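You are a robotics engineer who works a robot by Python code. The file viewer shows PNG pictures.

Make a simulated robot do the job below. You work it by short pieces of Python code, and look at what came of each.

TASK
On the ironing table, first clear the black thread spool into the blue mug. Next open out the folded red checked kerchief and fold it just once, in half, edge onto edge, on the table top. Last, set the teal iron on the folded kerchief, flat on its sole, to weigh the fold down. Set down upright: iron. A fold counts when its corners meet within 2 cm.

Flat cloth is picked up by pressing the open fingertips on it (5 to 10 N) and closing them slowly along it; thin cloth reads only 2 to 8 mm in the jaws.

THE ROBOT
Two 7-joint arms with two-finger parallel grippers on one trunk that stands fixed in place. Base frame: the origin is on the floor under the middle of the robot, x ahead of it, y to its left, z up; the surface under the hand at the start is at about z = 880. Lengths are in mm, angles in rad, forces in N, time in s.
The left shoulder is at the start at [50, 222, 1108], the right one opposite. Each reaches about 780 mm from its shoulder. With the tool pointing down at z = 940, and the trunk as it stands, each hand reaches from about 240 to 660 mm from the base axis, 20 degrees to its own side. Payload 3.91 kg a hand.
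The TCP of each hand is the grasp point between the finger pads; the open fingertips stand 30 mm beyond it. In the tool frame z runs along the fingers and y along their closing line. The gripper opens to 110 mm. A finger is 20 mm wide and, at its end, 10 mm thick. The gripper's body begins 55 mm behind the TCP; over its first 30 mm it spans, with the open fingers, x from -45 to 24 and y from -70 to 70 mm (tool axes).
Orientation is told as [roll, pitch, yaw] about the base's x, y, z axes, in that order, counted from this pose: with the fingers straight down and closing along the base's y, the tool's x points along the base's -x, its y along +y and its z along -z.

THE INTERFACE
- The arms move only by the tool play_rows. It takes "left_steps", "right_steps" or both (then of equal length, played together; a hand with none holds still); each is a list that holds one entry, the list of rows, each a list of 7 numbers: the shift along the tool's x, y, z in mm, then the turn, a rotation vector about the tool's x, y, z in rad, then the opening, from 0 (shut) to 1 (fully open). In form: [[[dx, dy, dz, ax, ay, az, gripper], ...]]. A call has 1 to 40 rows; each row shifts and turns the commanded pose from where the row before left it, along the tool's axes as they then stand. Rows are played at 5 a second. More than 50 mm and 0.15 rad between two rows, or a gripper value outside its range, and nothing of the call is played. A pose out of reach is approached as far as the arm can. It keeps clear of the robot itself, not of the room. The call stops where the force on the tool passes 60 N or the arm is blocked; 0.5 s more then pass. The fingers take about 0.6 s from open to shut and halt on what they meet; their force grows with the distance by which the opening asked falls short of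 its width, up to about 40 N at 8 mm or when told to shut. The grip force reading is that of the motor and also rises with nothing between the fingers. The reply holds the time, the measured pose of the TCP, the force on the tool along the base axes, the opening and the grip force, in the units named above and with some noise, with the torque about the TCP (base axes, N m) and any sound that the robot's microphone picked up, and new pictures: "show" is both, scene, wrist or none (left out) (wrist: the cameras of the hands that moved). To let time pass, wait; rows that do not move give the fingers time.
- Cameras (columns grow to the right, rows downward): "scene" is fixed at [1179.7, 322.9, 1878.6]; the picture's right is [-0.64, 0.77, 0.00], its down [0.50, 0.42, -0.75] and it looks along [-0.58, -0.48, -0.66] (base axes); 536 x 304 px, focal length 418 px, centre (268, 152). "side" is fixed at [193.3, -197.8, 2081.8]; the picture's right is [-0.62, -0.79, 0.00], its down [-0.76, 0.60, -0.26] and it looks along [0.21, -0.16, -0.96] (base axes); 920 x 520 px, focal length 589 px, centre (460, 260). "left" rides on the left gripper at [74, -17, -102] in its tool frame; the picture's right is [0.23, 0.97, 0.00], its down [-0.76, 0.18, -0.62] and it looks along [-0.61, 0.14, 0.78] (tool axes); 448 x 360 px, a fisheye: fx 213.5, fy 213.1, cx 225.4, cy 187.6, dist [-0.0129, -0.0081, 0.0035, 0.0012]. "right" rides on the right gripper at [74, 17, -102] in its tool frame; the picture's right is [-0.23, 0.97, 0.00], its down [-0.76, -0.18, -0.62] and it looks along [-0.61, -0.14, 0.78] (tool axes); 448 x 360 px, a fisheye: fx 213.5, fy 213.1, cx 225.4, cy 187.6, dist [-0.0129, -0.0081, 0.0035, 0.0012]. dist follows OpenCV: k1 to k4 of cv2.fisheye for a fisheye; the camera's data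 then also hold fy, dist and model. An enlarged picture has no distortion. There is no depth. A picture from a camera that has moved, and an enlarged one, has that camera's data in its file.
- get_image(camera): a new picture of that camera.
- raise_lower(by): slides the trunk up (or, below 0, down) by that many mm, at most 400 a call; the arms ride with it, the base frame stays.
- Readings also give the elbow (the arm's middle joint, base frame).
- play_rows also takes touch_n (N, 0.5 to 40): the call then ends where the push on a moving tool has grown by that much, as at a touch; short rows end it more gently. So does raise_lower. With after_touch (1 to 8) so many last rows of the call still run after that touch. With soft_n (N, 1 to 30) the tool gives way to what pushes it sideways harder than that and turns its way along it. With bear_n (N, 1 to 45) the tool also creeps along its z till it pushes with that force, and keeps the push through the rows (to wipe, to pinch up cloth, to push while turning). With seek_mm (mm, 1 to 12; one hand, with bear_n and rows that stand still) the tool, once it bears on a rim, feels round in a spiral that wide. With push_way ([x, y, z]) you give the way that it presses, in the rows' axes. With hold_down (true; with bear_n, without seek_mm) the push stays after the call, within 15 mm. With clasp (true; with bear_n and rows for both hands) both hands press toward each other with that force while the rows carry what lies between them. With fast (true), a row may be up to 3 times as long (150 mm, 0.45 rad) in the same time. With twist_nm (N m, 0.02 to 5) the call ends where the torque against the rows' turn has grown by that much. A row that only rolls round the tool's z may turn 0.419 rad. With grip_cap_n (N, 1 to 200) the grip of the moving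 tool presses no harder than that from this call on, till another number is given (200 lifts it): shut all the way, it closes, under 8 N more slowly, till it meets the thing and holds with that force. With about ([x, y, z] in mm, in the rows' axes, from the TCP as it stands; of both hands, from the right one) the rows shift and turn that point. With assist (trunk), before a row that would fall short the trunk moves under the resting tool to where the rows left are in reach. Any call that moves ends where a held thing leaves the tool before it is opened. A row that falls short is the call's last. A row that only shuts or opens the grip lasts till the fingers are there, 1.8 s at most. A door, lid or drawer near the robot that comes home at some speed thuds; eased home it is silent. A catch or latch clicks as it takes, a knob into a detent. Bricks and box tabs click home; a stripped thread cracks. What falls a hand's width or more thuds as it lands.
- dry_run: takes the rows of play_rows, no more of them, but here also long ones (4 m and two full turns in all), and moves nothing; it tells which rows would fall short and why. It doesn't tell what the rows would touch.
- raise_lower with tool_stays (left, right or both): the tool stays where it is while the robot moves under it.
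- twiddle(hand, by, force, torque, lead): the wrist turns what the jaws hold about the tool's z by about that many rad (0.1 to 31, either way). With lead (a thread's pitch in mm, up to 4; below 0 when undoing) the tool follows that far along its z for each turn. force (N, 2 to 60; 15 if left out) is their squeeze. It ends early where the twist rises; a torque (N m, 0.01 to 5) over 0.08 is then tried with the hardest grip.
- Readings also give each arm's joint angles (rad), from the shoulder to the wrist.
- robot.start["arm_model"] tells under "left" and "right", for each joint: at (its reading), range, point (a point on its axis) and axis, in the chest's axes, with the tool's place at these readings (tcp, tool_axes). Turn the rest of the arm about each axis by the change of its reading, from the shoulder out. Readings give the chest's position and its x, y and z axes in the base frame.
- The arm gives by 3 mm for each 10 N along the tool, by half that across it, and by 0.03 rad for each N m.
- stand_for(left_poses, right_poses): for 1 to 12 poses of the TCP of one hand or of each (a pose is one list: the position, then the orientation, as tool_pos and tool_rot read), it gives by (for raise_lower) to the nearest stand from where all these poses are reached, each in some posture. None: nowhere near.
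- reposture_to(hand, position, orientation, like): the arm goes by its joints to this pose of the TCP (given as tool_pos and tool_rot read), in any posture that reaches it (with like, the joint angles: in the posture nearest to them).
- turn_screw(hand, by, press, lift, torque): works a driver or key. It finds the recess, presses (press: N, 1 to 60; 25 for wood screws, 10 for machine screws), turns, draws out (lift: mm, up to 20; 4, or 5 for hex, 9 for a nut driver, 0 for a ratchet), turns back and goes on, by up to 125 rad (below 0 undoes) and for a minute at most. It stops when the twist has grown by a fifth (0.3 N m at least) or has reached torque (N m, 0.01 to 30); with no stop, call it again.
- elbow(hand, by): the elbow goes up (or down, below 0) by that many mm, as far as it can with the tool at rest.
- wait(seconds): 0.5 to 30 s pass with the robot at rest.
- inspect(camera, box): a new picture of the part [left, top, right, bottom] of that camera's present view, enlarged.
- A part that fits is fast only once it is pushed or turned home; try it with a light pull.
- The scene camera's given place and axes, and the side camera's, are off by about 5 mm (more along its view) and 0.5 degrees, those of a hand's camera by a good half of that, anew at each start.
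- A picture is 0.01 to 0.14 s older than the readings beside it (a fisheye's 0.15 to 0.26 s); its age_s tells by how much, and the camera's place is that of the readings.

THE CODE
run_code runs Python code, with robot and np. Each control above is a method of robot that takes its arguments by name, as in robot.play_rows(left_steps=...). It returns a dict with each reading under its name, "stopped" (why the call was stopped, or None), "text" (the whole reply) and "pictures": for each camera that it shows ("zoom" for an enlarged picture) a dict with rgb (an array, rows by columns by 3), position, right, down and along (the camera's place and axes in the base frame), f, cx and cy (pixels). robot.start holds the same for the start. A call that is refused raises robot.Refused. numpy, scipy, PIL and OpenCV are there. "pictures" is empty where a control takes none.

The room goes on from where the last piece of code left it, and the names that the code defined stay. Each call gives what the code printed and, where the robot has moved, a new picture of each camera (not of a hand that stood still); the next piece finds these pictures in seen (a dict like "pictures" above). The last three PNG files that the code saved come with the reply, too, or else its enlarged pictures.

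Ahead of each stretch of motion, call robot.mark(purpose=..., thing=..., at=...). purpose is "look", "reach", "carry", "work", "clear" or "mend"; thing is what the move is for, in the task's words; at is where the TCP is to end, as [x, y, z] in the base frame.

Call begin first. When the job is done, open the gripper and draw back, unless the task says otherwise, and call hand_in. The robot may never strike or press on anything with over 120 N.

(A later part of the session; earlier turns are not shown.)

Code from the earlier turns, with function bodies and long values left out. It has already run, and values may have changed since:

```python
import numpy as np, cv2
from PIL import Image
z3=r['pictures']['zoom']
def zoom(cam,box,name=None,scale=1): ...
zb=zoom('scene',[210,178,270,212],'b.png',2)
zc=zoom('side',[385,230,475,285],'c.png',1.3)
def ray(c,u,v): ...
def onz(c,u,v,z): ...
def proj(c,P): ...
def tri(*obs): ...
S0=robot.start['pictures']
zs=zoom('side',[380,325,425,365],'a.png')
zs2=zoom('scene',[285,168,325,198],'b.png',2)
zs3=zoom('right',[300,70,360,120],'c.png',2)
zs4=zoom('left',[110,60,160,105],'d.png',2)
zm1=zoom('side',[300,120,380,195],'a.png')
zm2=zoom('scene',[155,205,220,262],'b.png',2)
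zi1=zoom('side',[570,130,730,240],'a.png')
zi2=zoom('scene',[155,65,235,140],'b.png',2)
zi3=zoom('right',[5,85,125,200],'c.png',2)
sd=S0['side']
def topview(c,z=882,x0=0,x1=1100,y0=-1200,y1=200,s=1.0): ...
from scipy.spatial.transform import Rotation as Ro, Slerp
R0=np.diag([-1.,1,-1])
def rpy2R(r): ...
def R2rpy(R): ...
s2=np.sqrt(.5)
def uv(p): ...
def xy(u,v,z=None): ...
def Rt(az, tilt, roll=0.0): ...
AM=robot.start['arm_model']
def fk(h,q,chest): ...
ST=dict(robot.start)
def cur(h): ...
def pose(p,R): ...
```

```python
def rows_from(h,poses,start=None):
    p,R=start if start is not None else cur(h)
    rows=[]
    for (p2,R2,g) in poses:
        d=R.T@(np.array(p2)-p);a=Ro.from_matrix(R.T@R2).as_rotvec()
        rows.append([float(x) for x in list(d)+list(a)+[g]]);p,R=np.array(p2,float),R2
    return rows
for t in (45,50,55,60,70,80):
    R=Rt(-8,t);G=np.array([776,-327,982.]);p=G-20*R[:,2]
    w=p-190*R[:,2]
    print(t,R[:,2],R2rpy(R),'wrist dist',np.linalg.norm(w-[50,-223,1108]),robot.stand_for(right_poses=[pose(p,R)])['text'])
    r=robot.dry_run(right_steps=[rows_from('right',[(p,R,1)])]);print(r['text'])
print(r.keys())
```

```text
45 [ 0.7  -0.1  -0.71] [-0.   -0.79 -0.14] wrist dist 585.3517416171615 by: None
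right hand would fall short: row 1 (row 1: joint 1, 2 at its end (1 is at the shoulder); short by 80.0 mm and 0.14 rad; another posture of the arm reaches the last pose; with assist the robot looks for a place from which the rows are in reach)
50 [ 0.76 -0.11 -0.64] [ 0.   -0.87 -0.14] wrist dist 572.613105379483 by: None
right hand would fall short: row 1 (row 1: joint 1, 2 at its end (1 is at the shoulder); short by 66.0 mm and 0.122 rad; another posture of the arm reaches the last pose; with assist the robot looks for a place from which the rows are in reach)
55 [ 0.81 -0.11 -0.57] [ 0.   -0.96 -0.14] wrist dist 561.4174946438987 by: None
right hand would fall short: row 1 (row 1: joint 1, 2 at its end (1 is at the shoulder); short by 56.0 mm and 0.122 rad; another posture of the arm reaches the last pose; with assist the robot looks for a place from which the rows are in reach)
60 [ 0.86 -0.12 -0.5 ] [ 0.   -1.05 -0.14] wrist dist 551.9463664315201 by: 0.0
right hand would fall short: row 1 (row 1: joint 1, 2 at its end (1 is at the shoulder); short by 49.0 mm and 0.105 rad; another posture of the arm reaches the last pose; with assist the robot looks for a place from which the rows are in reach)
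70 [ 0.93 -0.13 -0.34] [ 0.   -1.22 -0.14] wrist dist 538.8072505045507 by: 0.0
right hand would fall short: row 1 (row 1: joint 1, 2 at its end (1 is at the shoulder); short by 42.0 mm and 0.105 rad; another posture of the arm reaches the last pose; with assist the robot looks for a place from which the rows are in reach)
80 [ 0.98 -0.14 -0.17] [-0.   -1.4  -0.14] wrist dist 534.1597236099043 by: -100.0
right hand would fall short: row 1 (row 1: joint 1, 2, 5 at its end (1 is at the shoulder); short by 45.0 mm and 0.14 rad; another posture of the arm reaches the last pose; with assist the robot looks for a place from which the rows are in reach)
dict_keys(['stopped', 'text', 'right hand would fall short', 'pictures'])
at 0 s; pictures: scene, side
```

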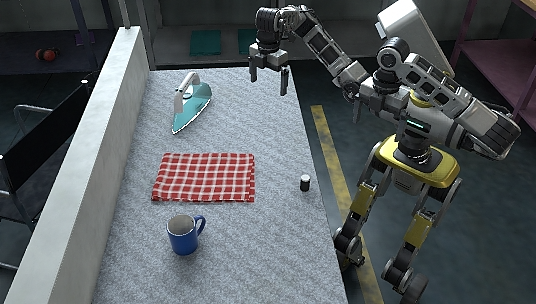

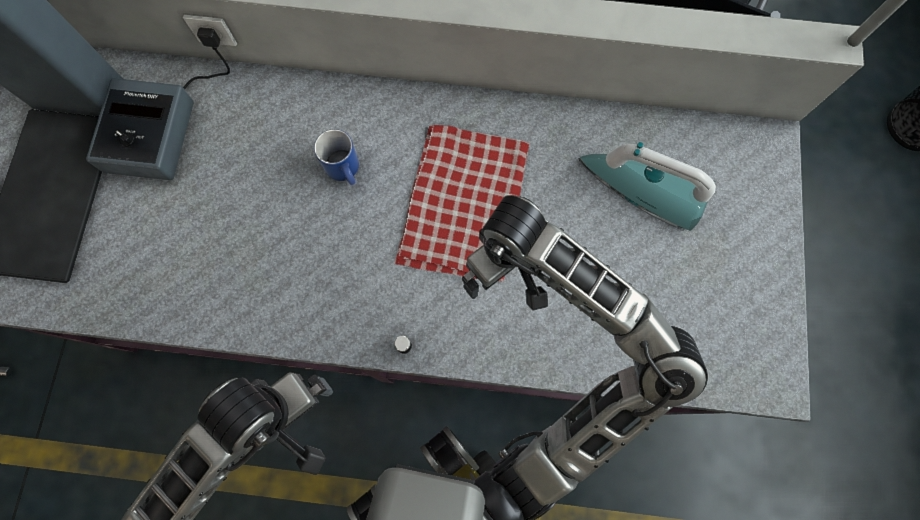

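```python
def unit(a): a=np.array(a,float);return a/np.linalg.norm(a)
def rot(a,t): return Ro.from_rotvec(a*t).as_matrix()
def pk1(w,u,v):
    u=u-w*(w@u);v=v-w*(w@v);return np.arctan2(w@np.cross(u,v),u@v)
def dec3(a1,a2,a3,R):
    u=a3;v=R@a3;c=a1@a2
    al=(c*(a2@u)-a1@v)/(c*c-1);be=(c*(a1@v)-a2@u)/(c*c-1);n=np.cross(a1,a2)
    g2=(1-al*al-be*be-2*al*be*c)/(n@n);g=np.sqrt(max(g2,0));out=[]
    for s in (1,-1):
        z=al*a1+be*a2+s*g*n
        t2=pk1(a2,u,z);t1=pk1(a1,z,v)
        R3=rot(a2,-t2)@rot(a1,-t1)@R
        w=unit(np.cross(a3,[.3,.5,.8]));out.append((t1,t2,pk1(a3,w,R3@w)))
    return out
wrap=lambda x:(x+np.pi)%(2*np.pi)-np.pi
def ik_all(h,p,R,cz=1107.5,n=72,margin=0.03):
    m=AM[h];A=[unit(a) for a in m['axis']];P=np.array(m['point']);at=np.array(m['at']);rg=np.array(m['range'])
    ch=np.array([0,-1,cz]);S=P[1];W0=P[5];T0=np.array(m['tool_axes']).T
    off=T0.T@(np.array(m['tcp'])-W0);W=np.array(p)-ch-R@off;d=np.linalg.norm(W-S)
    es=np.linspace(0.13,2.513,120);ds=[np.linalg.norm(P[3]+rot(A[3],e-at[3])@(W0-P[3])-S) for e in es]
    if d>ds[0] or d<ds[-1]: return [],d
    e=np.interp(-d,-np.array(ds),es);R4=rot(A[3],e-at[3]);w=unit(P[3]+R4@(W0-P[3])-S);t=unit(W-S)
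    ax=np.cross(w,t);Rb=rot(unit(ax),np.arctan2(np.linalg.norm(ax),w@t));sol=[]
    up=unit(np.array([0,0,1.])-t*t[2]);ph0=pk1(t,up,Rb@(P[3]-S))
    for ph in np.linspace(-np.pi,np.pi,n,endpoint=False):
        Rs=rot(t,ph-ph0)@Rb
        Rw=(Rs@R4).T@R@T0.T
        for a in dec3(A[0],A[1],A[2],Rs):
            for b in dec3(A[4],A[5],A[6],Rw):
                q=wrap(at+np.array(list(a)+[e-at[3]]+list(b)))
                if (q>rg[:,0]+margin).all() and (q<rg[:,1]-margin).all():
                    sol.append((np.degrees(ph),q,Rs@(P[3]-S)+S+ch))
    return sol,d
def show_ik(h,p,R,cz=1107.5,n=18):
    s,d=ik_all(h,p,R,cz,n);print(' wrist dist %.0f'%d)
    for ph,q,E in s: print('  %4.0f'%ph,q,E.round())
p,R=cur('right');print('now');show_ik('right',p,R)
R=Rt(-8,50);print('mug');show_ik('right',np.array([776,-327,982.])-20*R[:,2],R)
for az in (-8,30,60):
    R=Rt(az,50);print('spool',az);show_ik('right',np.array([373,-201,925.])-20*R[:,2],R)
```

```text
now
 wrist dist 433
   -40 [ 2.73 -0.31  2.04  1.62 -2.64 -1.6  -1.05] [ 173. -149. 1369.]
   -40 [ 2.73 -0.31  2.04  1.62  0.5   1.6   2.1 ] [ 173. -149. 1369.]
    60 [ 0.11  2.4   0.16  1.62  2.42 -1.74  0.15] [  46. -422. 1329.]
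    80 [-0.02  2.16  0.5   1.62  2.23 -1.93  0.33] [  70. -465. 1281.]
    80 [-0.02  2.16  0.5   1.62 -0.91  1.93 -2.81] [  70. -465. 1281.]
mug
 wrist dist 573
  -180 [ 1.3   0.14  0.04  0.58  0.   -1.01 -0.  ] [ 339. -265. 1048.]
  -160 [ 1.32  0.04  0.37  0.58 -0.27 -1.   -0.12] [ 342. -243. 1052.]
  -140 [ 1.37 -0.04  0.71  0.58 -0.54 -0.96 -0.23] [ 345. -224. 1063.]
  -140 [ 1.37 -0.04  0.71  0.58  2.6   0.96  2.91] [ 345. -224. 1063.]
  -120 [ 1.44 -0.1   1.05  0.58 -0.81 -0.89 -0.33] [ 347. -209. 1080.]
  -120 [ 1.44 -0.1   1.05  0.58  2.33  0.89  2.81] [ 347. -209. 1080.]
  -100 [ 1.54 -0.14  1.39  0.58 -1.1  -0.81 -0.41] [ 347. -202. 1101.]
  -100 [ 1.54 -0.14  1.39  0.58  2.04  0.81  2.73] [ 347. -202. 1101.]
   -80 [ 1.64 -0.14  1.74  0.58 -1.4  -0.71 -0.46] [ 347. -202. 1124.]
   -80 [ 1.64 -0.14  1.74  0.58  1.74  0.72  2.69] [ 347. -202. 1124.]
   -60 [ 1.73 -0.11  2.09  0.58 -1.73 -0.61 -0.46] [ 346. -209. 1145.]
   -60 [ 1.73 -0.11  2.09  0.58  1.41  0.61  2.68] [ 346. -209. 1145.]
   -40 [ 1.8  -0.04  2.43  0.58 -2.12 -0.52 -0.39] [ 343. -223. 1162.]
   -40 [ 1.8  -0.04  2.43  0.58  1.02  0.52  2.75] [ 343. -223. 1162.]
    40 [ 1.82  0.32 -2.5   0.58  2.13 -0.52  0.38] [ 332. -306. 1162.]
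    40 [ 1.82  0.32 -2.5   0.58 -1.01  0.52 -2.76] [ 332. -306. 1162.]
    60 [ 1.74  0.39 -2.14  0.58  1.74 -0.61  0.45] [ 330. -320. 1145.]
    60 [ 1.74  0.39 -2.14  0.58 -1.4   0.61 -2.69] [ 330. -320. 1145.]
    80 [ 1.64  0.42 -1.76  0.58  1.4  -0.71  0.45] [ 329. -327. 1124.]
    80 [ 1.64  0.42 -1.76  0.58 -1.74  0.71 -2.69] [ 329. -327. 1124.]
   100 [ 1.53  0.42 -1.38  0.58  1.1  -0.81  0.4 ] [ 329. -328. 1101.]
   100 [ 1.53  0.42 -1.38  0.58 -2.04  0.81 -2.74] [ 329. -328. 1101.]
   120 [ 1.44  0.39 -1.01  0.58  0.82 -0.89  0.33] [ 331. -320. 1080.]
   120 [ 1.44  0.39 -1.01  0.58 -2.32  0.89 -2.82] [ 331. -320. 1080.]
   140 [ 1.36  0.32 -0.65  0.58  0.54 -0.96  0.23] [ 333. -306. 1063.]
   140 [ 1.36  0.32 -0.65  0.58 -2.6   0.96 -2.91] [ 333. -306. 1063.]
   160 [ 1.31  0.23 -0.3   0.58  0.27 -1.    0.12] [ 336. -287. 1052.]
spool -8
 wrist dist 176
spool 30
 wrist dist 198
spool 60
 wrist dist 273
   -40 [ 2.25 -0.29  2.45  2.31 -1.41 -1.52 -2.85] [ 284. -151. 1278.]
   -40 [ 2.25 -0.29  2.45  2.31  1.73  1.52  0.29] [ 284. -151. 1278.]
    40 [-0.38  2.28 -0.17  2.31 -2.41 -0.28 -2.33] [ 139. -451. 1278.]
    40 [-0.38  2.28 -0.17  2.31  0.73  0.28  0.81] [ 139. -451. 1278.]
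    60 [-0.3   1.97 -0.08  2.31  2.5  -0.27 -1.06] [ 103. -498. 1210.]
    60 [-0.3   1.97 -0.08  2.31 -0.65  0.27  2.08] [ 103. -498. 1210.]
    80 [-0.28  1.65  0.05  2.31  1.91 -0.53 -0.56] [  76. -520. 1126.]
    80 [-0.28  1.65  0.05  2.31 -1.24  0.53  2.58] [  76. -520. 1126.]
   100 [-0.11  1.34  0.03  2.31  1.69 -0.85 -0.45] [  62. -513. 1038.]
   100 [-0.11  1.34  0.03  2.31 -1.46  0.85  2.69] [  62. -513. 1038.]
   120 [-0.05  1.02  0.12  2.31  1.54 -1.17 -0.44] [  62. -479.  954.]
   120 [-0.05  1.02  0.12  2.31 -1.6   1.17  2.71] [  62. -479.  954.]
   140 [ 0.03  0.71  0.21  2.31  1.42 -1.5  -0.46] [  77. -421.  886.]
   140 [ 0.03  0.71  0.21  2.31 -1.72  1.5   2.68] [  77. -421.  886.]
   160 [ 0.13  0.41  0.31  2.31  1.28 -1.81 -0.54] [ 104. -348.  842.]
   160 [ 0.13  0.41  0.31  2.31 -1.86  1.81  2.61] [ 104. -348.  842.]
at 0 s; pictures: none, as the robot has not moved
```

```python
def interp(keys,step=40.,astep=0.13,ease=True):
    # keys: list of (p,R,g); straight pieces, returns dense poses (without the first)
    out=[]
    for (p0,Ra,g0),(p1,Rb,g1) in zip(keys[:-1],keys[1:]):
        p0=np.array(p0,float);p1=np.array(p1,float)
        rv=Ro.from_matrix(Ra.T@Rb).as_rotvec()
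        n=max(1,int(np.ceil(max(np.linalg.norm(p1-p0)/step,np.linalg.norm(rv)/astep))))
        for i in range(1,n+1):
            t=i/n;out.append((p0+(p1-p0)*t,Ra@Ro.from_rotvec(rv*t).as_matrix(),g0+(g1-g0)*t))
    return out
p,R=cur('right')
SP=np.array([373,-201,925.]);MG=np.array([776,-327,982.])
for az in (60,75,90):
  Rs=Rt(az,50,180);Rm=Rt(-8,50,180)
  print(az);show_ik('right',SP-20*Rs[:,2],Rs)
  for sg in (1,-1):
    Rmid=Rt(az,25,180-sg*(60 if sg>0 else 120))
    keys=[(p,R,1),((p+SP)/2+[0,0,40],Rmid,1),(SP-80*Rs[:,2],Rs,1),(SP-20*Rs[:,2],Rs,1),(SP+[60,-30,170],Rt(az-20,50,180),1),(MG+[-15,0,100],Rm,1),(MG-20*Rm[:,2],Rm,1)]
    print(az,sg,robot.dry_run(right_steps=[rows_from('right',keys[1:])])['text'])
```

```text
60
 wrist dist 274
   -40 [ 2.25 -0.29  2.45  2.31 -1.41 -1.52  0.29] [ 284. -151. 1278.]
   -40 [ 2.25 -0.29  2.45  2.31  1.73  1.52 -2.85] [ 284. -151. 1278.]
    40 [-0.38  2.28 -0.17  2.31 -2.42 -0.28  0.81] [ 139. -451. 1278.]
    40 [-0.38  2.28 -0.17  2.31  0.73  0.28 -2.33] [ 139. -451. 1278.]
    60 [-0.3   1.97 -0.08  2.31  2.5  -0.27  2.08] [ 103. -498. 1210.]
    60 [-0.3   1.97 -0.08  2.31 -0.64  0.27 -1.06] [ 103. -498. 1210.]
    80 [-0.29  1.65  0.05  2.31  1.91 -0.53  2.58] [  76. -520. 1126.]
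    80 [-0.29  1.65  0.05  2.31 -1.24  0.53 -0.57] [  76. -520. 1126.]
   100 [-0.11  1.34  0.03  2.31  1.69 -0.85  2.69] [  62. -513. 1038.]
   100 [-0.11  1.34  0.03  2.31 -1.46  0.85 -0.45] [  62. -513. 1038.]
   120 [-0.05  1.02  0.12  2.31  1.55 -1.17  2.71] [  62. -479.  954.]
   120 [-0.05  1.02  0.12  2.31 -1.6   1.17 -0.44] [  62. -479.  954.]
   140 [ 0.03  0.71  0.21  2.31  1.42 -1.5   2.68] [  77. -421.  886.]
   140 [ 0.03  0.71  0.21  2.31 -1.72  1.5  -0.47] [  77. -421.  886.]
   160 [ 0.13  0.41  0.31  2.31  1.28 -1.81  2.61] [ 104. -348.  842.]
   160 [ 0.13  0.41  0.31  2.31 -1.86  1.81 -0.54] [ 104. -348.  842.]
60 1 every row is in reach
60 -1 right hand would fall short: row 1, 2, 5, 6 (row 1: joint 6, 7 at its end (1 is at the shoulder); short by 110.0 mm and 1.676 rad; another posture of the arm reaches the last pose; with assist the robot looks for a place from which the rows are in reach)
75
 wrist dist 315
   -40 [ 2.21 -0.25  2.43  2.15 -1.61 -1.57  0.24] [ 293. -162. 1270.]
   -40 [ 2.21 -0.25  2.43  2.15  1.53  1.57 -2.9 ] [ 293. -162. 1270.]
    40 [-0.48  2.28 -0.08  2.15 -2.83 -0.53  1.06] [ 157. -450. 1270.]
    40 [-0.48  2.28 -0.08  2.15  0.31  0.53 -2.08] [ 157. -450. 1270.]
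    60 [-0.49  1.98  0.11  2.15  2.76 -0.54  1.68] [ 124. -495. 1205.]
    60 [-0.49  1.98  0.11  2.15 -0.38  0.54 -1.47] [ 124. -495. 1205.]
    80 [ 2.19  1.44 -2.4   2.15  2.26 -0.73  2.1 ] [ 100. -517. 1125.]
    80 [ 2.19  1.44 -2.4   2.15 -0.88  0.73 -1.04] [ 100. -517. 1125.]
    80 [-0.96  1.7   0.74  2.15  2.26 -0.73  2.1 ] [ 100. -517. 1125.]
    80 [-0.96  1.7   0.74  2.15 -0.88  0.73 -1.04] [ 100. -517. 1125.]
   100 [ 0.27  1.34 -0.32  2.15  1.96 -1.    2.31] [  89. -511. 1040.]
   100 [ 0.27  1.34 -0.32  2.15 -1.18  1.   -0.83] [  89. -511. 1040.]
   120 [ 0.13  1.04 -0.02  2.15  1.76 -1.3   2.41] [  90. -479.  960.]
   120 [ 0.13  1.04 -0.02  2.15 -1.38  1.3  -0.74] [  90. -479.  960.]
   140 [ 0.16  0.74  0.14  2.15  1.6  -1.6   2.44] [ 105. -425.  895.]
   140 [ 0.16  0.74  0.14  2.15 -1.54  1.6  -0.7 ] [ 105. -425.  895.]
   160 [ 0.23  0.44  0.27  2.15  1.43 -1.91  2.42] [ 131. -355.  852.]
   160 [ 0.23  0.44  0.27  2.15 -1.71  1.91 -0.72] [ 131. -355.  852.]
75 1 every row is in reach
75 -1 right hand would fall short: row 1, 2, 5, 6 (row 1: joint 6, 7 at its end (1 is at the shoulder); short by 113.0 mm and 1.937 rad; another posture of the arm reaches the last pose; with assist the robot looks for a place from which the rows are in reach)
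90
 wrist dist 355
   -40 [ 2.17 -0.23  2.43  1.98 -1.79 -1.63  0.19] [ 300. -167. 1260.]
   -40 [ 2.17 -0.23  2.43  1.98  1.35  1.63 -2.95] [ 300. -167. 1260.]
    40 [-0.61  2.31  0.05  1.98  0.15  0.78 -2.07] [ 182. -443. 1260.]
    60 [-0.71  2.02  0.34  1.98  2.81 -0.81  1.49] [ 153. -488. 1198.]
    60 [-0.71  2.02  0.34  1.98 -0.33  0.81 -1.66] [ 153. -488. 1198.]
    80 [ 1.87  1.34 -2.07  1.98  2.41 -0.96  1.82] [ 133. -509. 1123.]
    80 [ 1.87  1.34 -2.07  1.98 -0.73  0.96 -1.32] [ 133. -509. 1123.]
   100 [ 0.69  1.29 -0.72  1.98  2.12 -1.19  2.03] [ 123. -505. 1042.]
   100 [ 0.69  1.29 -0.72  1.98 -1.02  1.19 -1.11] [ 123. -505. 1042.]
   120 [ 0.36  1.03 -0.22  1.98  1.9  -1.45  2.16] [ 125. -475.  967.]
   120 [ 0.36  1.03 -0.22  1.98 -1.24  1.45 -0.98] [ 125. -475.  967.]
   140 [ 0.32  0.74  0.01  1.98  1.72 -1.74  2.23] [ 137. -424.  905.]
   140 [ 0.32  0.74  0.01  1.98 -1.42  1.74 -0.91] [ 137. -424.  905.]
90 1 right hand would fall short: row 5, 6 (row 5: joint 1, 2 at its end (1 is at the shoulder); short by 44.0 mm and 0.175 rad; another posture of the arm reaches the last pose; with assist the robot looks for a place from which the rows are in reach)
90 -1 right hand would fall short: row 1, 2, 5, 6 (row 1: joint 6, 7 at its end (1 is at the shoulder); short by 116.0 mm and 2.217 rad; another posture of the arm reaches the last pose; with assist the robot looks for a place from which the rows are in reach)
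at 0 s; pictures: scene, side
```

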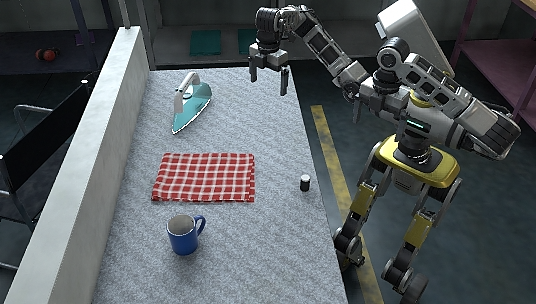

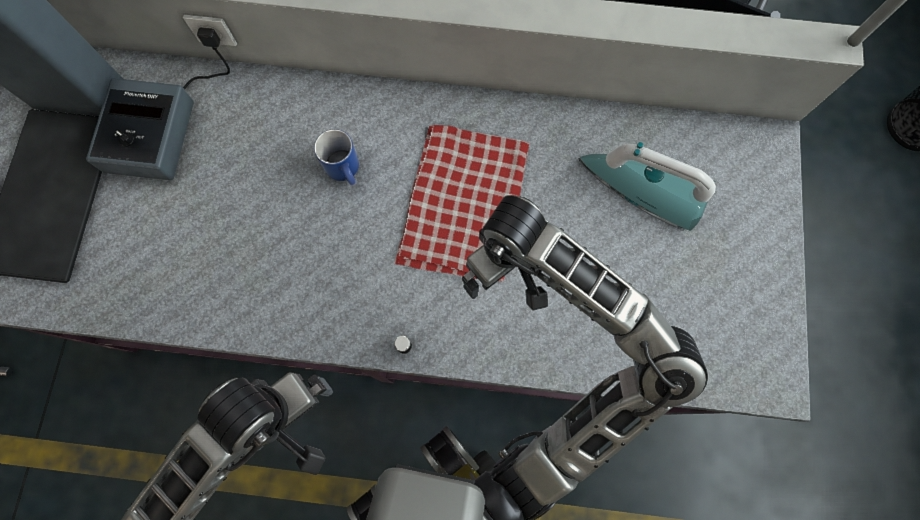

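```python
from scipy.interpolate import PchipInterpolator, CubicSpline
from scipy.spatial.transform import RotationSpline
def curve(keys,T=None,step=42.,astep=0.135):
    P=np.array([k[0] for k in keys],float);Rs=Ro.from_matrix([k[1] for k in keys]);G=np.array([k[2] for k in keys],float)
    if T is None:
        d=np.maximum(np.linalg.norm(np.diff(P,axis=0),axis=1)/step,(Rs[:-1].inv()*Rs[1:]).magnitude()/astep)
        T=np.r_[0,np.cumsum(np.maximum(d,1e-3))]
    fp=PchipInterpolator(T,P);fr=Slerp(T,Rs)
    return T,lambda t:(fp(t),fr(np.clip(t,T[0],T[-1])).as_matrix(),np.interp(t,T,G))
def timing(fs,T0,T1,step,astep,ramp=2.0):
    ts=np.linspace(T0,T1,400);c=np.zeros(399)
    for f in fs:
        P,R,G=f(ts);R=Ro.from_matrix(R)
        c=np.maximum(c,np.maximum(np.linalg.norm(np.diff(P,axis=0),axis=1)/step,(R[:-1].inv()*R[1:]).magnitude()/astep))
    s=np.r_[0,np.cumsum(c+1e-6)];L=s[-1]
    n=max(2,int(np.ceil(L+ramp*0.75)))
    while True:
        k=np.arange(n)+.5;w=np.minimum(1,np.minimum(k+.3,n-k+.3)/max(ramp,1e-3))
        if w.sum()>=L: break
        n+=1
    return np.interp(np.cumsum(w)/w.sum()*L,s,ts)
def path(keys,step=42.,astep=0.135,ramp=2.0):
    T,f=curve(keys,None,step,astep);ts=timing([f],T[0],T[-1],step,astep,ramp);P,R,G=f(ts)
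    return list(zip(P,R,G))
def path2(kl,kr,step=42.,astep=0.135,ramp=2.0):
    Tl,_=curve(kl,None,step,astep);Tr,_=curve(kr,None,step,astep)
    T=np.r_[0,np.cumsum(np.maximum(np.diff(Tl),np.diff(Tr)))]
    fl=curve(kl,T)[1];fr=curve(kr,T)[1];ts=timing([fl,fr],0,T[-1],step,astep,ramp)
    return list(zip(*fl(ts))),list(zip(*fr(ts)))
GR={'left':1.,'right':1.}
def here(h): p,R=cur(h);return (p,R,GR[h])
def upd(r):
    for k,v in r.items():
        if k not in('pictures','text'): ST[k]=v
def rep(hs=('left','right')):
    for h in hs:
        p,R=cur(h)
        print(h,'pos',p,'uv',uv(p).round(),'z-axis',R[:,2],'F',ST[h+'_wrist_force'],'w',ST[h+'_width'],'gf',ST[h+'_grip_force'],'elbow',ST[h+'_elbow'],'q',ST[h+'_joint angles'])
    print('t',ST['time'],'chest',ST['chest position'],'stopped',ST['stopped'])
def mk(L=None,R=None):
    kw={}
    if L is not None: kw['left_steps']=[rows_from('left',L)]
    if R is not None: kw['right_steps']=[rows_from('right',R)]
    return kw
def dry(L=None,R=None):
    return robot.dry_run(**mk(L,R))['text']
def play(L=None,R=None,check=True,**kw):
    if check:
        t=dry(L,R)
        if 'every row is in reach' not in t: print('NOT PLAYED:',t);return None
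    r=robot.play_rows(**mk(L,R),**kw);upd(r)
    if L is not None: GR['left']=float(L[-1][2])
    if R is not None: GR['right']=float(R[-1][2])
    rep([h for h,x in (('left',L),('right',R)) if x is not None])
    for l in r['text'].split('\n'):
        if not l.startswith(('left_','right_','time','chest','trunk')): print('  >',l)
    return r
Rs=Rt(65,50,180);pre=SP-85*Rs[:,2]+[0,0,15]
p,R,g=here('right')
keys=[(p,R,1),(p*.5+pre*.5+[0,-15,10],Rt(65,25,122),.8),(pre,Rs,.58)]
pa=path(keys);print(len(pa))
robot.mark(purpose='reach',thing='black thread spool',at=[float(x) for x in SP-20*Rs[:,2]])
r=play(R=pa)
```

```text
18
right pos [ 346.8 -259.4  994.7] uv [ 62. 429. 995.] z-axis [ 0.32  0.69 -0.64] F [-0.4, -0.3, -0.4] w 63.6 gf 0.1 elbow [28.1, -512.8, 1174.8] q [0.511, 1.85, -0.614, 2.244, -0.693, 0.733, -1.023]
t 4.3 chest [0.1, 0.6, 1106.4] stopped None
  > right joints allow a turn about the tool's z of: [5.236, -2.094]
at 4 s; pictures: scene, right, side
```

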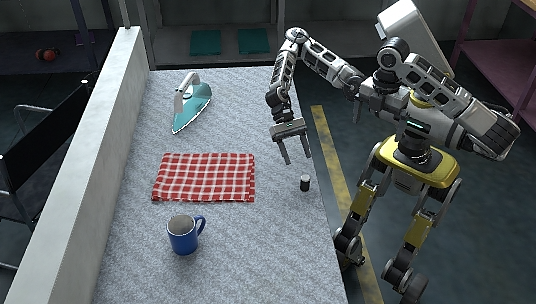

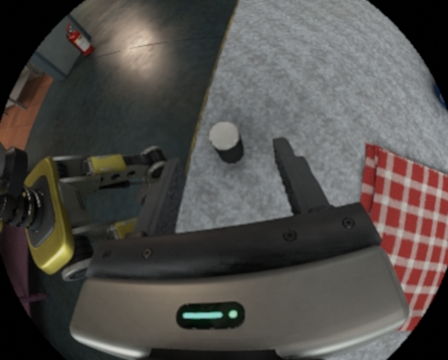

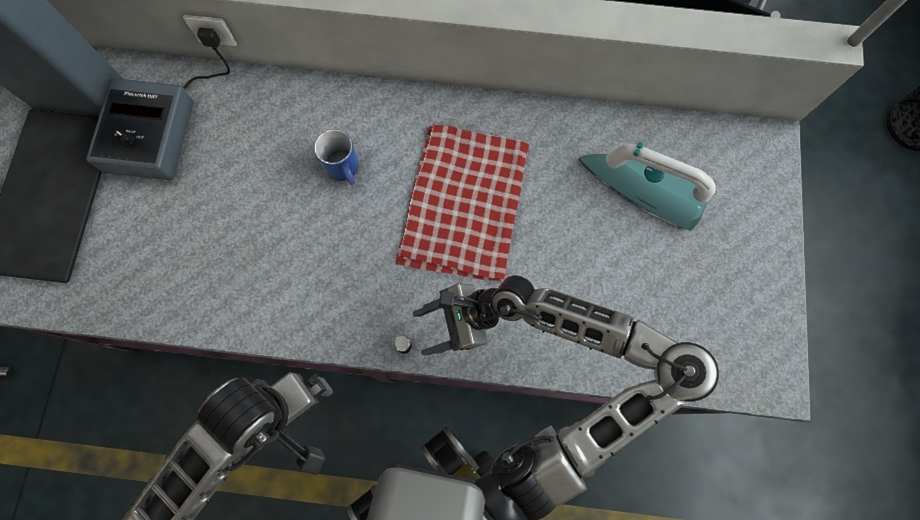

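```python
S1=dict(seen);pose1=cur('right')
ya=zoom('right',[150,100,310,200],'a.png',2)
yb=zoom('side',[385,280,485,365],'b.png')
yc=zoom('scene',[262,125,342,200],'c.png',2)
yk=zoom('side',[380,110,560,290])
for c,n,s in ((ya,'a.png',2),(yb,'b.png',1),(yc,'c.png',2)):
    p,R=pose1
    for y in (-32,32):
        print(n,y,proj(c,p+R@[0,y,30])*s)
    print(n,'spool',proj(c,[373,-201,934])*s)
```

```text
a.png -32 [199.89 540.43]
a.png 32 [641.53 448.59]
a.png spool [417.96 365.15]
b.png -32 [410.72 443.29]
b.png 32 [367.02 240.97]
b.png spool [270.84 391.51]
c.png -32 [575.61 273.33]
c.png 32 [432.82 320.2 ]
c.png spool [550.83 436.47]
at 4 s; pictures: a.png, b.png, c.png
```

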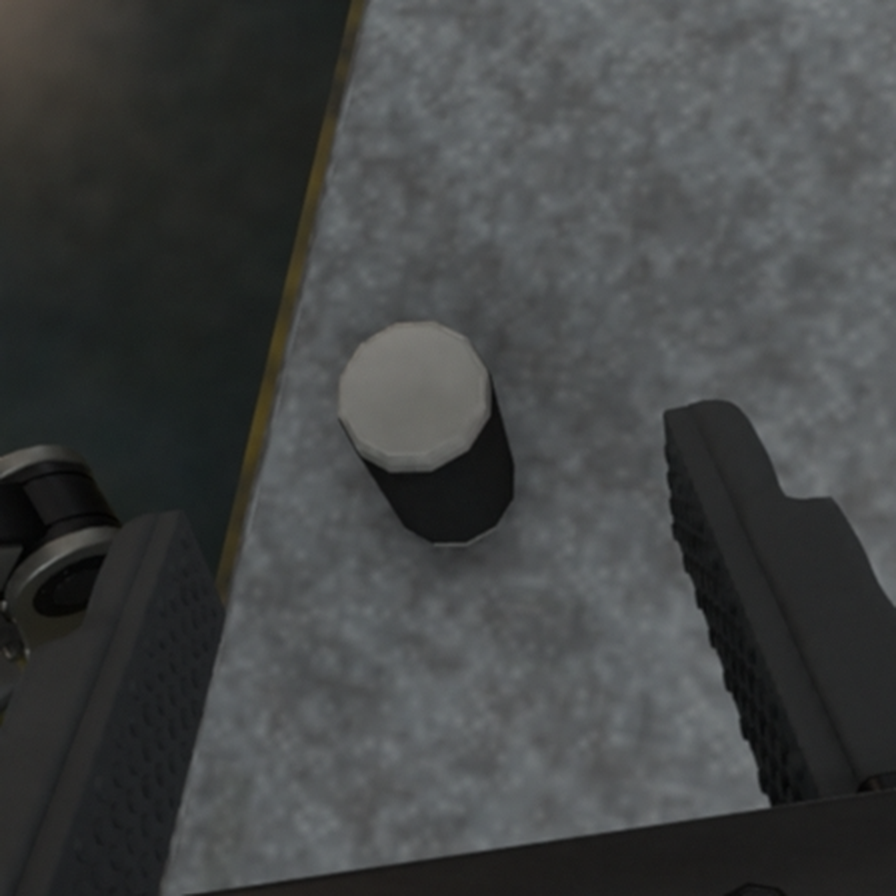

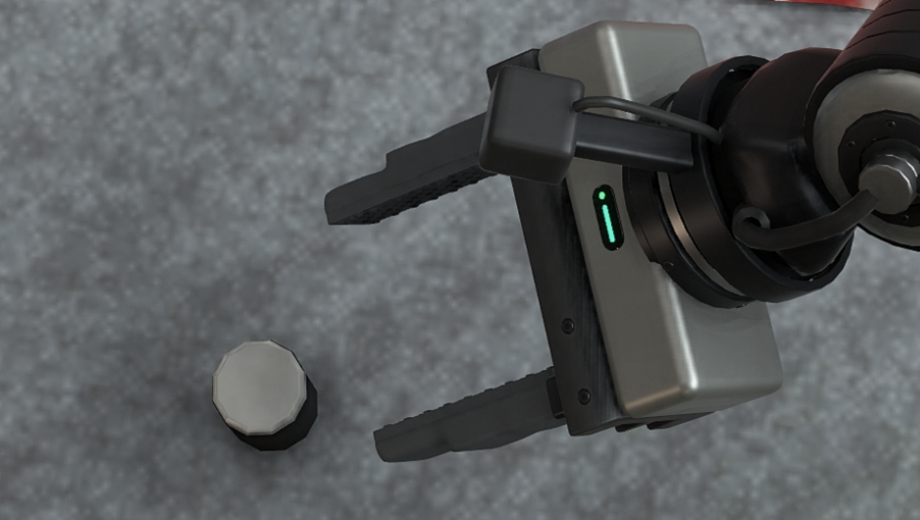

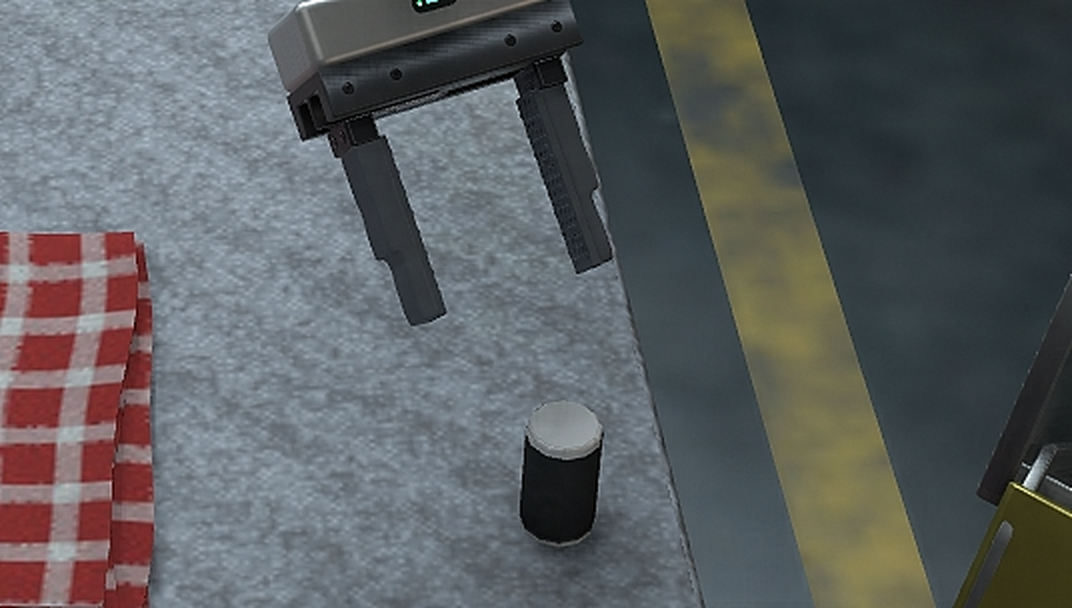

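```python
from scipy.optimize import least_squares
COR={k:np.zeros(6) for k in('scene','side','right','left')};TZ=880.
def cc(c,name,cor=None):
    x=(cor or COR)[name];B=np.stack([c['right'],c['down'],c['along']],1)
    U,_,Vt=np.linalg.svd(B);B=U@Vt
    B2=B@Ro.from_rotvec(x[:3]).as_matrix();d=dict(c)
    d.update(position=c['position']+B@x[3:],right=B2[:,0],down=B2[:,1],along=B2[:,2]);return d
def projN(c,P):
    q=np.asarray(P,float)-c['position'];x,y,z=q@c['right'],q@c['down'],q@c['along']
    if c.get('model')=='fisheye':
        r=np.hypot(x,y)+1e-9;th=np.arctan2(r,z);k=c['dist'];thd=th*(1+k[0]*th**2+k[1]*th**4+k[2]*th**6+k[3]*th**8)
        return np.stack([c['cx']+c['f']*thd*x/r,c['cy']+c['fy']*thd*y/r],-1)
    z=np.where(z>1,z,1e-3)
    return np.stack([c['cx']+c['f']*x/z,c['cy']+c['f']*y/z],-1)
def patch(c,P,half,res=1.5):
    g=np.arange(-half,half+1)*res;X,Y=np.meshgrid(g,g,indexing='ij')
    Q=np.stack([P[0]+X,P[1]+Y,np.full_like(X,P[2])],-1);W=projN(c,Q)-0.5
    h,w=c['rgb'].shape[:2]
    if W[...,0].min()<0 or W[...,1].min()<0 or W[...,0].max()>w-1 or W[...,1].max()>h-1: return None
    im=cv2.remap(c['rgb'].astype('f4').mean(2),W[...,0].astype('f4'),W[...,1].astype('f4'),cv2.INTER_LINEAR)
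    if im.min()<50 or im.std()>22: return None
    return cv2.GaussianBlur(im,(0,0),1.3)-cv2.GaussianBlur(im,(0,0),6)
def match(a,na,b,nb,pts,half=22,sr=12,res=1.5,thr=.55):
    A=cc(a,na);B=cc(b,nb);out=[]
    for P in pts:
        t=patch(A,P,half,res)
        if t is None: continue
        s=patch(B,P,half+sr,res)
        if s is None: continue
        m=cv2.matchTemplate(s,t,cv2.TM_CCOEFF_NORMED);i,j=np.unravel_index(m.argmax(),m.shape)
        if m[i,j]<thr or min(i,j)==0 or max(i,j)==2*sr: continue
        di=.5*(m[i-1,j]-m[i+1,j])/(m[i-1,j]-2*m[i,j]+m[i+1,j]);dj=.5*(m[i,j-1]-m[i,j+1])/(m[i,j-1]-2*m[i,j]+m[i,j+1])
        P2=P+np.array([(i+di-sr)*res,(j+dj-sr)*res,0]);out.append((projN(A,P),projN(B,P2),P,P2-P,m[i,j]))
    return out
grid=[xy(u,v,TZ) for u in range(-620,760,55) for v in range(410,980,55)]
pairs=[(S0['side'],'side',S0['right'],'right'),(S0['side'],'side',S0['left'],'left'),(S1['side'],'side',S1['right'],'right'),(S1['side'],'side',S1['scene'],'scene'),(S0['scene'],'scene',S0['right'],'right'),(S0['scene'],'scene',S0['left'],'left')]
MT=[]
for a,na,b,nb in pairs:
    m=match(a,na,b,nb,grid);print(na,nb,len(m),np.median([x[3] for x in m],0) if m else None,np.std([x[3] for x in m],0) if m else None,np.mean([x[4] for x in m]) if m else None)
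    MT.append((a,na,b,nb,m))
```

```text
side right 26 [-2.39 -1.95  0.  ] [1.62 2.98 0.  ] 0.8140813
side left 19 [-7.78 -1.33  0.  ] [1.75 1.81 0.  ] 0.89899266
side right 16 [-13.75  -7.37   0.  ] [1.75 1.99 0.  ] 0.9002584
side scene 56 [-13.43  -2.82   0.  ] [2.24 1.12 0.  ] 0.87907284
scene right 41 [11.31  1.22  0.  ] [2.1  2.57 0.  ] 0.8062012
scene left 15 [3.64 1.66 0.  ] [2.9  1.15 0.  ] 0.8673354
at 4 s; pictures: none, as the robot has not moved
```

```python
p,R=pose1
# known points: (picture,name,pixel,3D point)
KP=[(ya,'right',(203/2,556/2),p+R@[0,-31.8,30]),(ya,'right',(666/2,448/2),p+R@[0,31.8,30]),
    (yb,'side',(374,432),p+R@[8,-31.8,30]),(yb,'side',(329,224),p+R@[8,31.8,30]),
    (yc,'scene',(587/2,268/2),p+R@[0,-31.8,30]),(yc,'scene',(445/2,314/2),p+R@[8,31.8,30])]
FP=[[(zs,'side',454,235),(zs2,'scene',547/2,193/2),(zs3,'right',387/2,532/2),(zs4,'left',432/2,517/2),(ya,'right',414/2,388/2)],
    [(zi1,'side',401,102),(zi2,'scene',422/2,197/2),(zi3,'right',440/2,838/2)],
    [(zi1,'side',415,69),(zi2,'scene',388/2,192/2),(zi3,'right',428/2,849/2)]]
names=['scene','side','right','left']
def T3(*obs): return tri(*[(cc(c,n),u,v) for c,n,u,v in obs])
def solve():
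    global COR,TZ
    def res(x):
        cor={n:x[6*i:6*i+6] for i,n in enumerate(names)};tz=x[24];out=[]
        for n in names:
            k=1 if n in('scene','side') else .6
            out+=list(cor[n][:3]/(0.0087*k))+list(cor[n][3:]/(np.array([5,5,10])*k))
        out.append((tz-880)/8)
        for a,na,b,nb,m in MT:
            A=cc(a,na,cor);B=cc(b,nb,cor)
            for pa,pb,*_ in m: out+=list((onz(A,*pa,tz)-onz(B,*pb,tz))[:2]/1.5)
        for c,n,px,P in KP:
            o,d=ray(cc(c,n,cor),*px);e=(P-o)-d*((P-o)@d);out+=list(e/1.2)
        for ob in FP:
            rs=[ray(cc(c,n,cor),u,v) for c,n,u,v in ob];Ms=[np.eye(3)-np.outer(d,d) for o,d in rs]
            X=np.linalg.solve(sum(Ms),sum(M@o for M,(o,d) in zip(Ms,rs)))
            for M,(o,d) in zip(Ms,rs): out+=list(M@(X-o)/1.0)
        return np.array(out)
    x0=np.r_[np.concatenate([COR[n] for n in names]),TZ]
    s=least_squares(res,x0,loss='soft_l1',x_scale=np.r_[np.tile([.01]*3+[5]*3,4),5])
    COR={n:s.x[6*i:6*i+6] for i,n in enumerate(names)};TZ=s.x[24]
    for n in names: print(n,np.degrees(COR[n][:3]),COR[n][3:])
    print('TZ',TZ,'rms',np.sqrt(np.mean(s.fun[25:]**2)))
solve()
print('spool',T3(*FP[0]));print('btn',T3(*FP[1]),T3(*FP[2]))
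print('mug rim',T3((zm1,'side',414,184),(zm2,'scene',466/2,210/2)))
print('spool bottom',onz(cc(zs2,'scene'),533/2,497/2,TZ),onz(cc(ya,'right'),452/2,546/2,TZ))
print('NL bottom',T3((zc,'side',158/1.3,418/1.3),(zb,'scene',791/2,445/2),(z3,'right',398,200)))
print('NL top',T3((zc,'side',217/1.3,314/1.3),(zb,'scene',689/2,392/2)))
Image.fromarray(yk['rgb']).save('a.png')
```

```text
scene [-0.21 -0.15 -0.24] [-1.43 -2.21  0.98]
side [-0.01  0.26  0.05] [1.27 3.66 0.95]
right [ 0.21 -0.07 -0.25] [-0.05 -0.67 -4.29]
left [0.14 0.16 0.25] [-3.35  2.71 -3.48]
TZ 878.8139670972107 rms 0.3823500297109603
spool (array([ 370.1, -202. ,  934.2]), [0.1, 0.1, 0.3, 0.6, 0.8])
btn (array([ 369.5, -787.7, 1022.2]), [1.0, 1.4, 2.1]) (array([ 376.6, -802.9, 1023.8]), [0.6, 0.1, 0.6])
mug rim (array([ 773.3, -332.7,  973.5]), [0.1, 0.1])
spool bottom [ 380.54 -192.96  878.81] [ 361.76 -213.22  878.81]
NL bottom (array([ 521.9, -289.6,  879.2]), [0.6, 0.5, 0.9])
NL top (array([ 528.6, -307.3,  886.3]), [0.1, 0.1])
at 4 s; pictures: a.png
```

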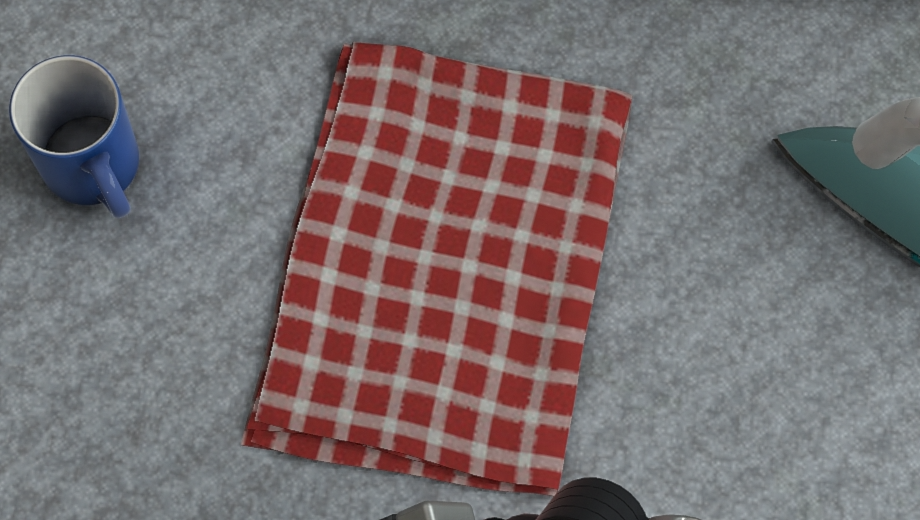

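```python
SP=np.array([370.1,-202,922.]);pg=SP-18*Rs[:,2]
pa=path([here('right'),(pg,Rs,.52)],step=25)
pa+=[(pg,Rs,0.0)]
r=play(R=pa,grip_cap_n=20)
```

```text
right pos [ 364.9 -215.3  933. ] uv [106. 410. 933.] z-axis [ 0.33  0.7  -0.64] F [0.7, 0.6, -0.3] w 28.8 gf 19.5 elbow [74.5, -519.0, 1090.8] q [0.3, 1.536, -0.483, 2.262, -1.199, 0.686, -0.695]
t 7.6 chest [0.1, 0.6, 1106.4] stopped None
  > right joints allow a turn about the tool's z of: [3.665, -2.269]
at 8 s; pictures: scene, right, side
```

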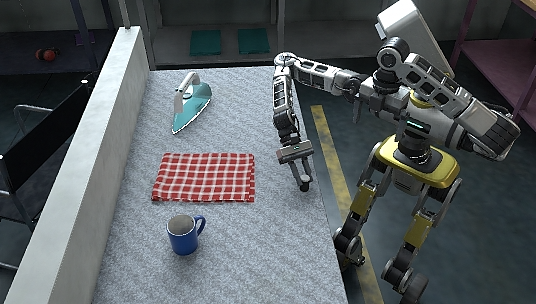

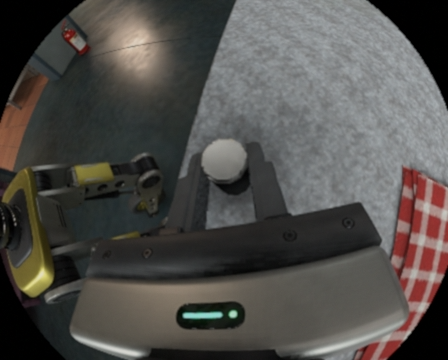

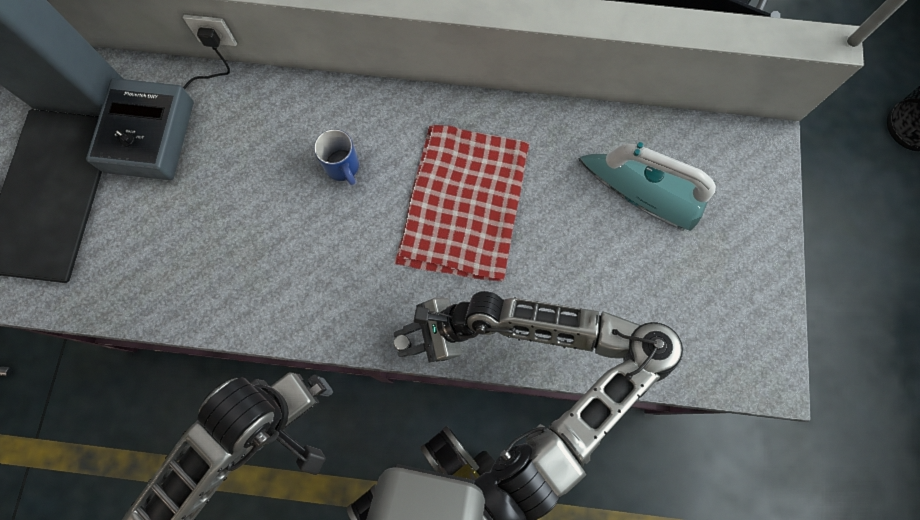

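```python
p,R,g=here('right')
Rm=Rt(-8.7,51,180);MG=np.array([773.3,-332.7,973.5])
over=MG+[0,0,62]-18*Rm[:,2]
keys=[(p,R,0),(p+[15,-5,55],Rt(60,50,180),0),(np.array([560,-275,1055.]),Rt(22,50,180),0),(over,Rm,0)]
pa=path(keys);print(len(pa))
robot.mark(purpose='carry',thing='black thread spool',at=[float(x) for x in MG-18*Rm[:,2]])
r=play(R=pa)
if r: ya=zoom('right',[150,100,310,230],'a.png',2)
```

```text
13
right pos [ 758.5 -328.6 1046.7] uv [ 304.  769. 1047.] z-axis [ 0.77 -0.12 -0.63] F [0.4, -0.6, -0.4] w 28.8 gf 19.1 elbow [334.3, -313.7, 1094.0] q [1.478, 0.358, -0.798, 0.579, -2.471, 1.002, 0.251]
t 11.1 chest [0.1, 0.6, 1106.4] stopped None
  > right joints allow a turn about the tool's z of: [2.793, -3.316]
at 11 s; pictures: scene, right, side, a.png
```

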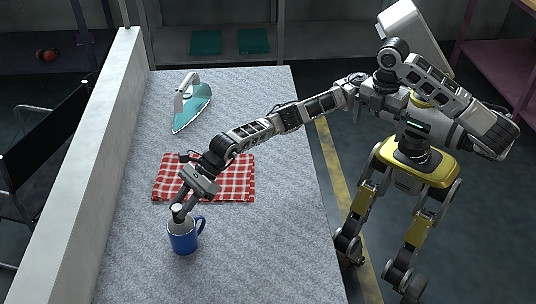

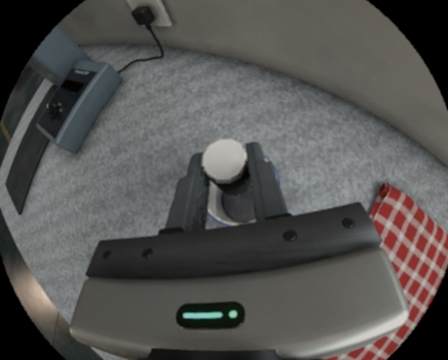

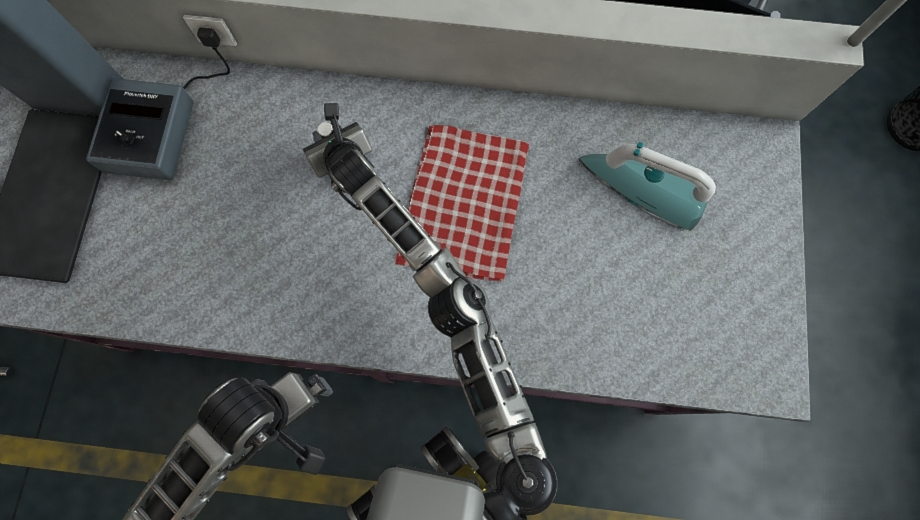

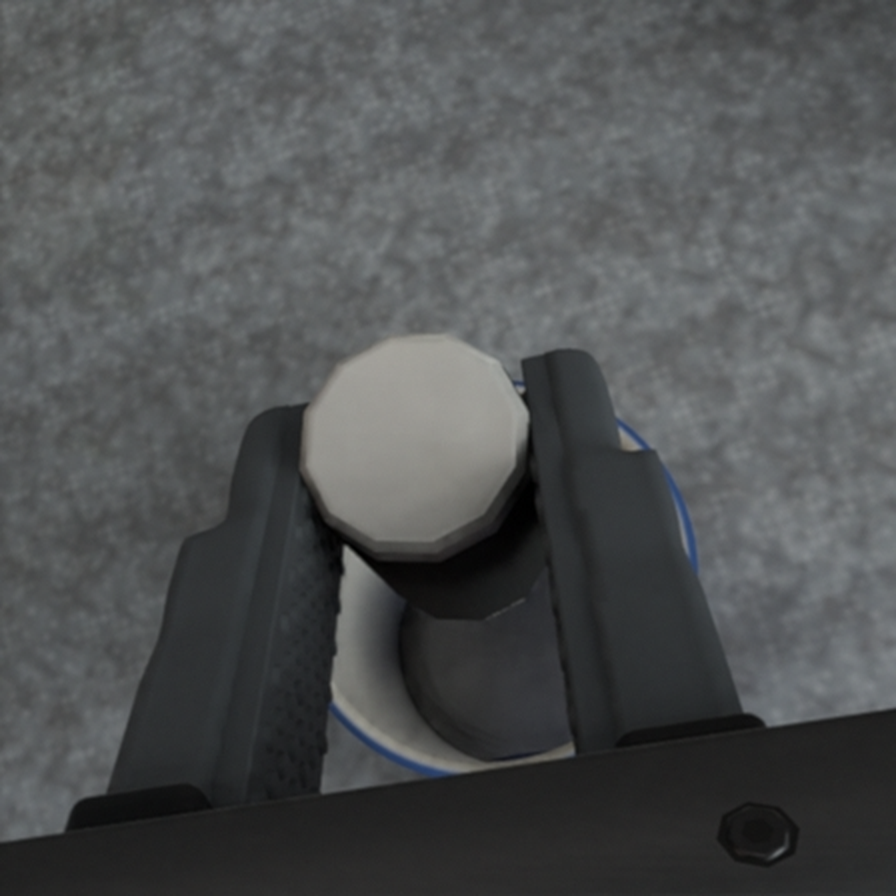

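```python
c=cc(ya,'right');P=np.array([onz(c,u/2,v/2,972)[:2] for u,v in [(329,708),(430,777),(698,560),(620,419),(515,381)]])
A=np.c_[2*P,np.ones(len(P))];s=np.linalg.lstsq(A,(P**2).sum(1),rcond=None)[0];print(s[:2],np.sqrt(s[2]+s[:2]@s[:2]))
ctr=(s[:2]+MG[:2])/2
if np.linalg.norm(s[:2]-MG[:2])<5:
    pg=np.r_[ctr+[2,0],979]-18*Rm[:,2]
    r=play(R=path([here('right'),(pg,Rm,0)],step=20),touch_n=3)
```

```text
[ 772.42 -332.58] 40.072989539033784
right pos [ 761.9 -330.4  988.7] uv [305. 772. 989.] z-axis [ 0.77 -0.12 -0.63] F [0.2, 0.5, 0.1] w 28.8 gf 18.7 elbow [330.1, -317.5, 1062.5] q [1.379, 0.367, -0.813, 0.585, -2.478, 0.902, 0.279]
t 13.9 chest [0.1, 0.6, 1106.4] stopped None
  > right joints allow a turn about the tool's z of: [2.793, -3.316]
at 14 s; pictures: scene, right, side
```

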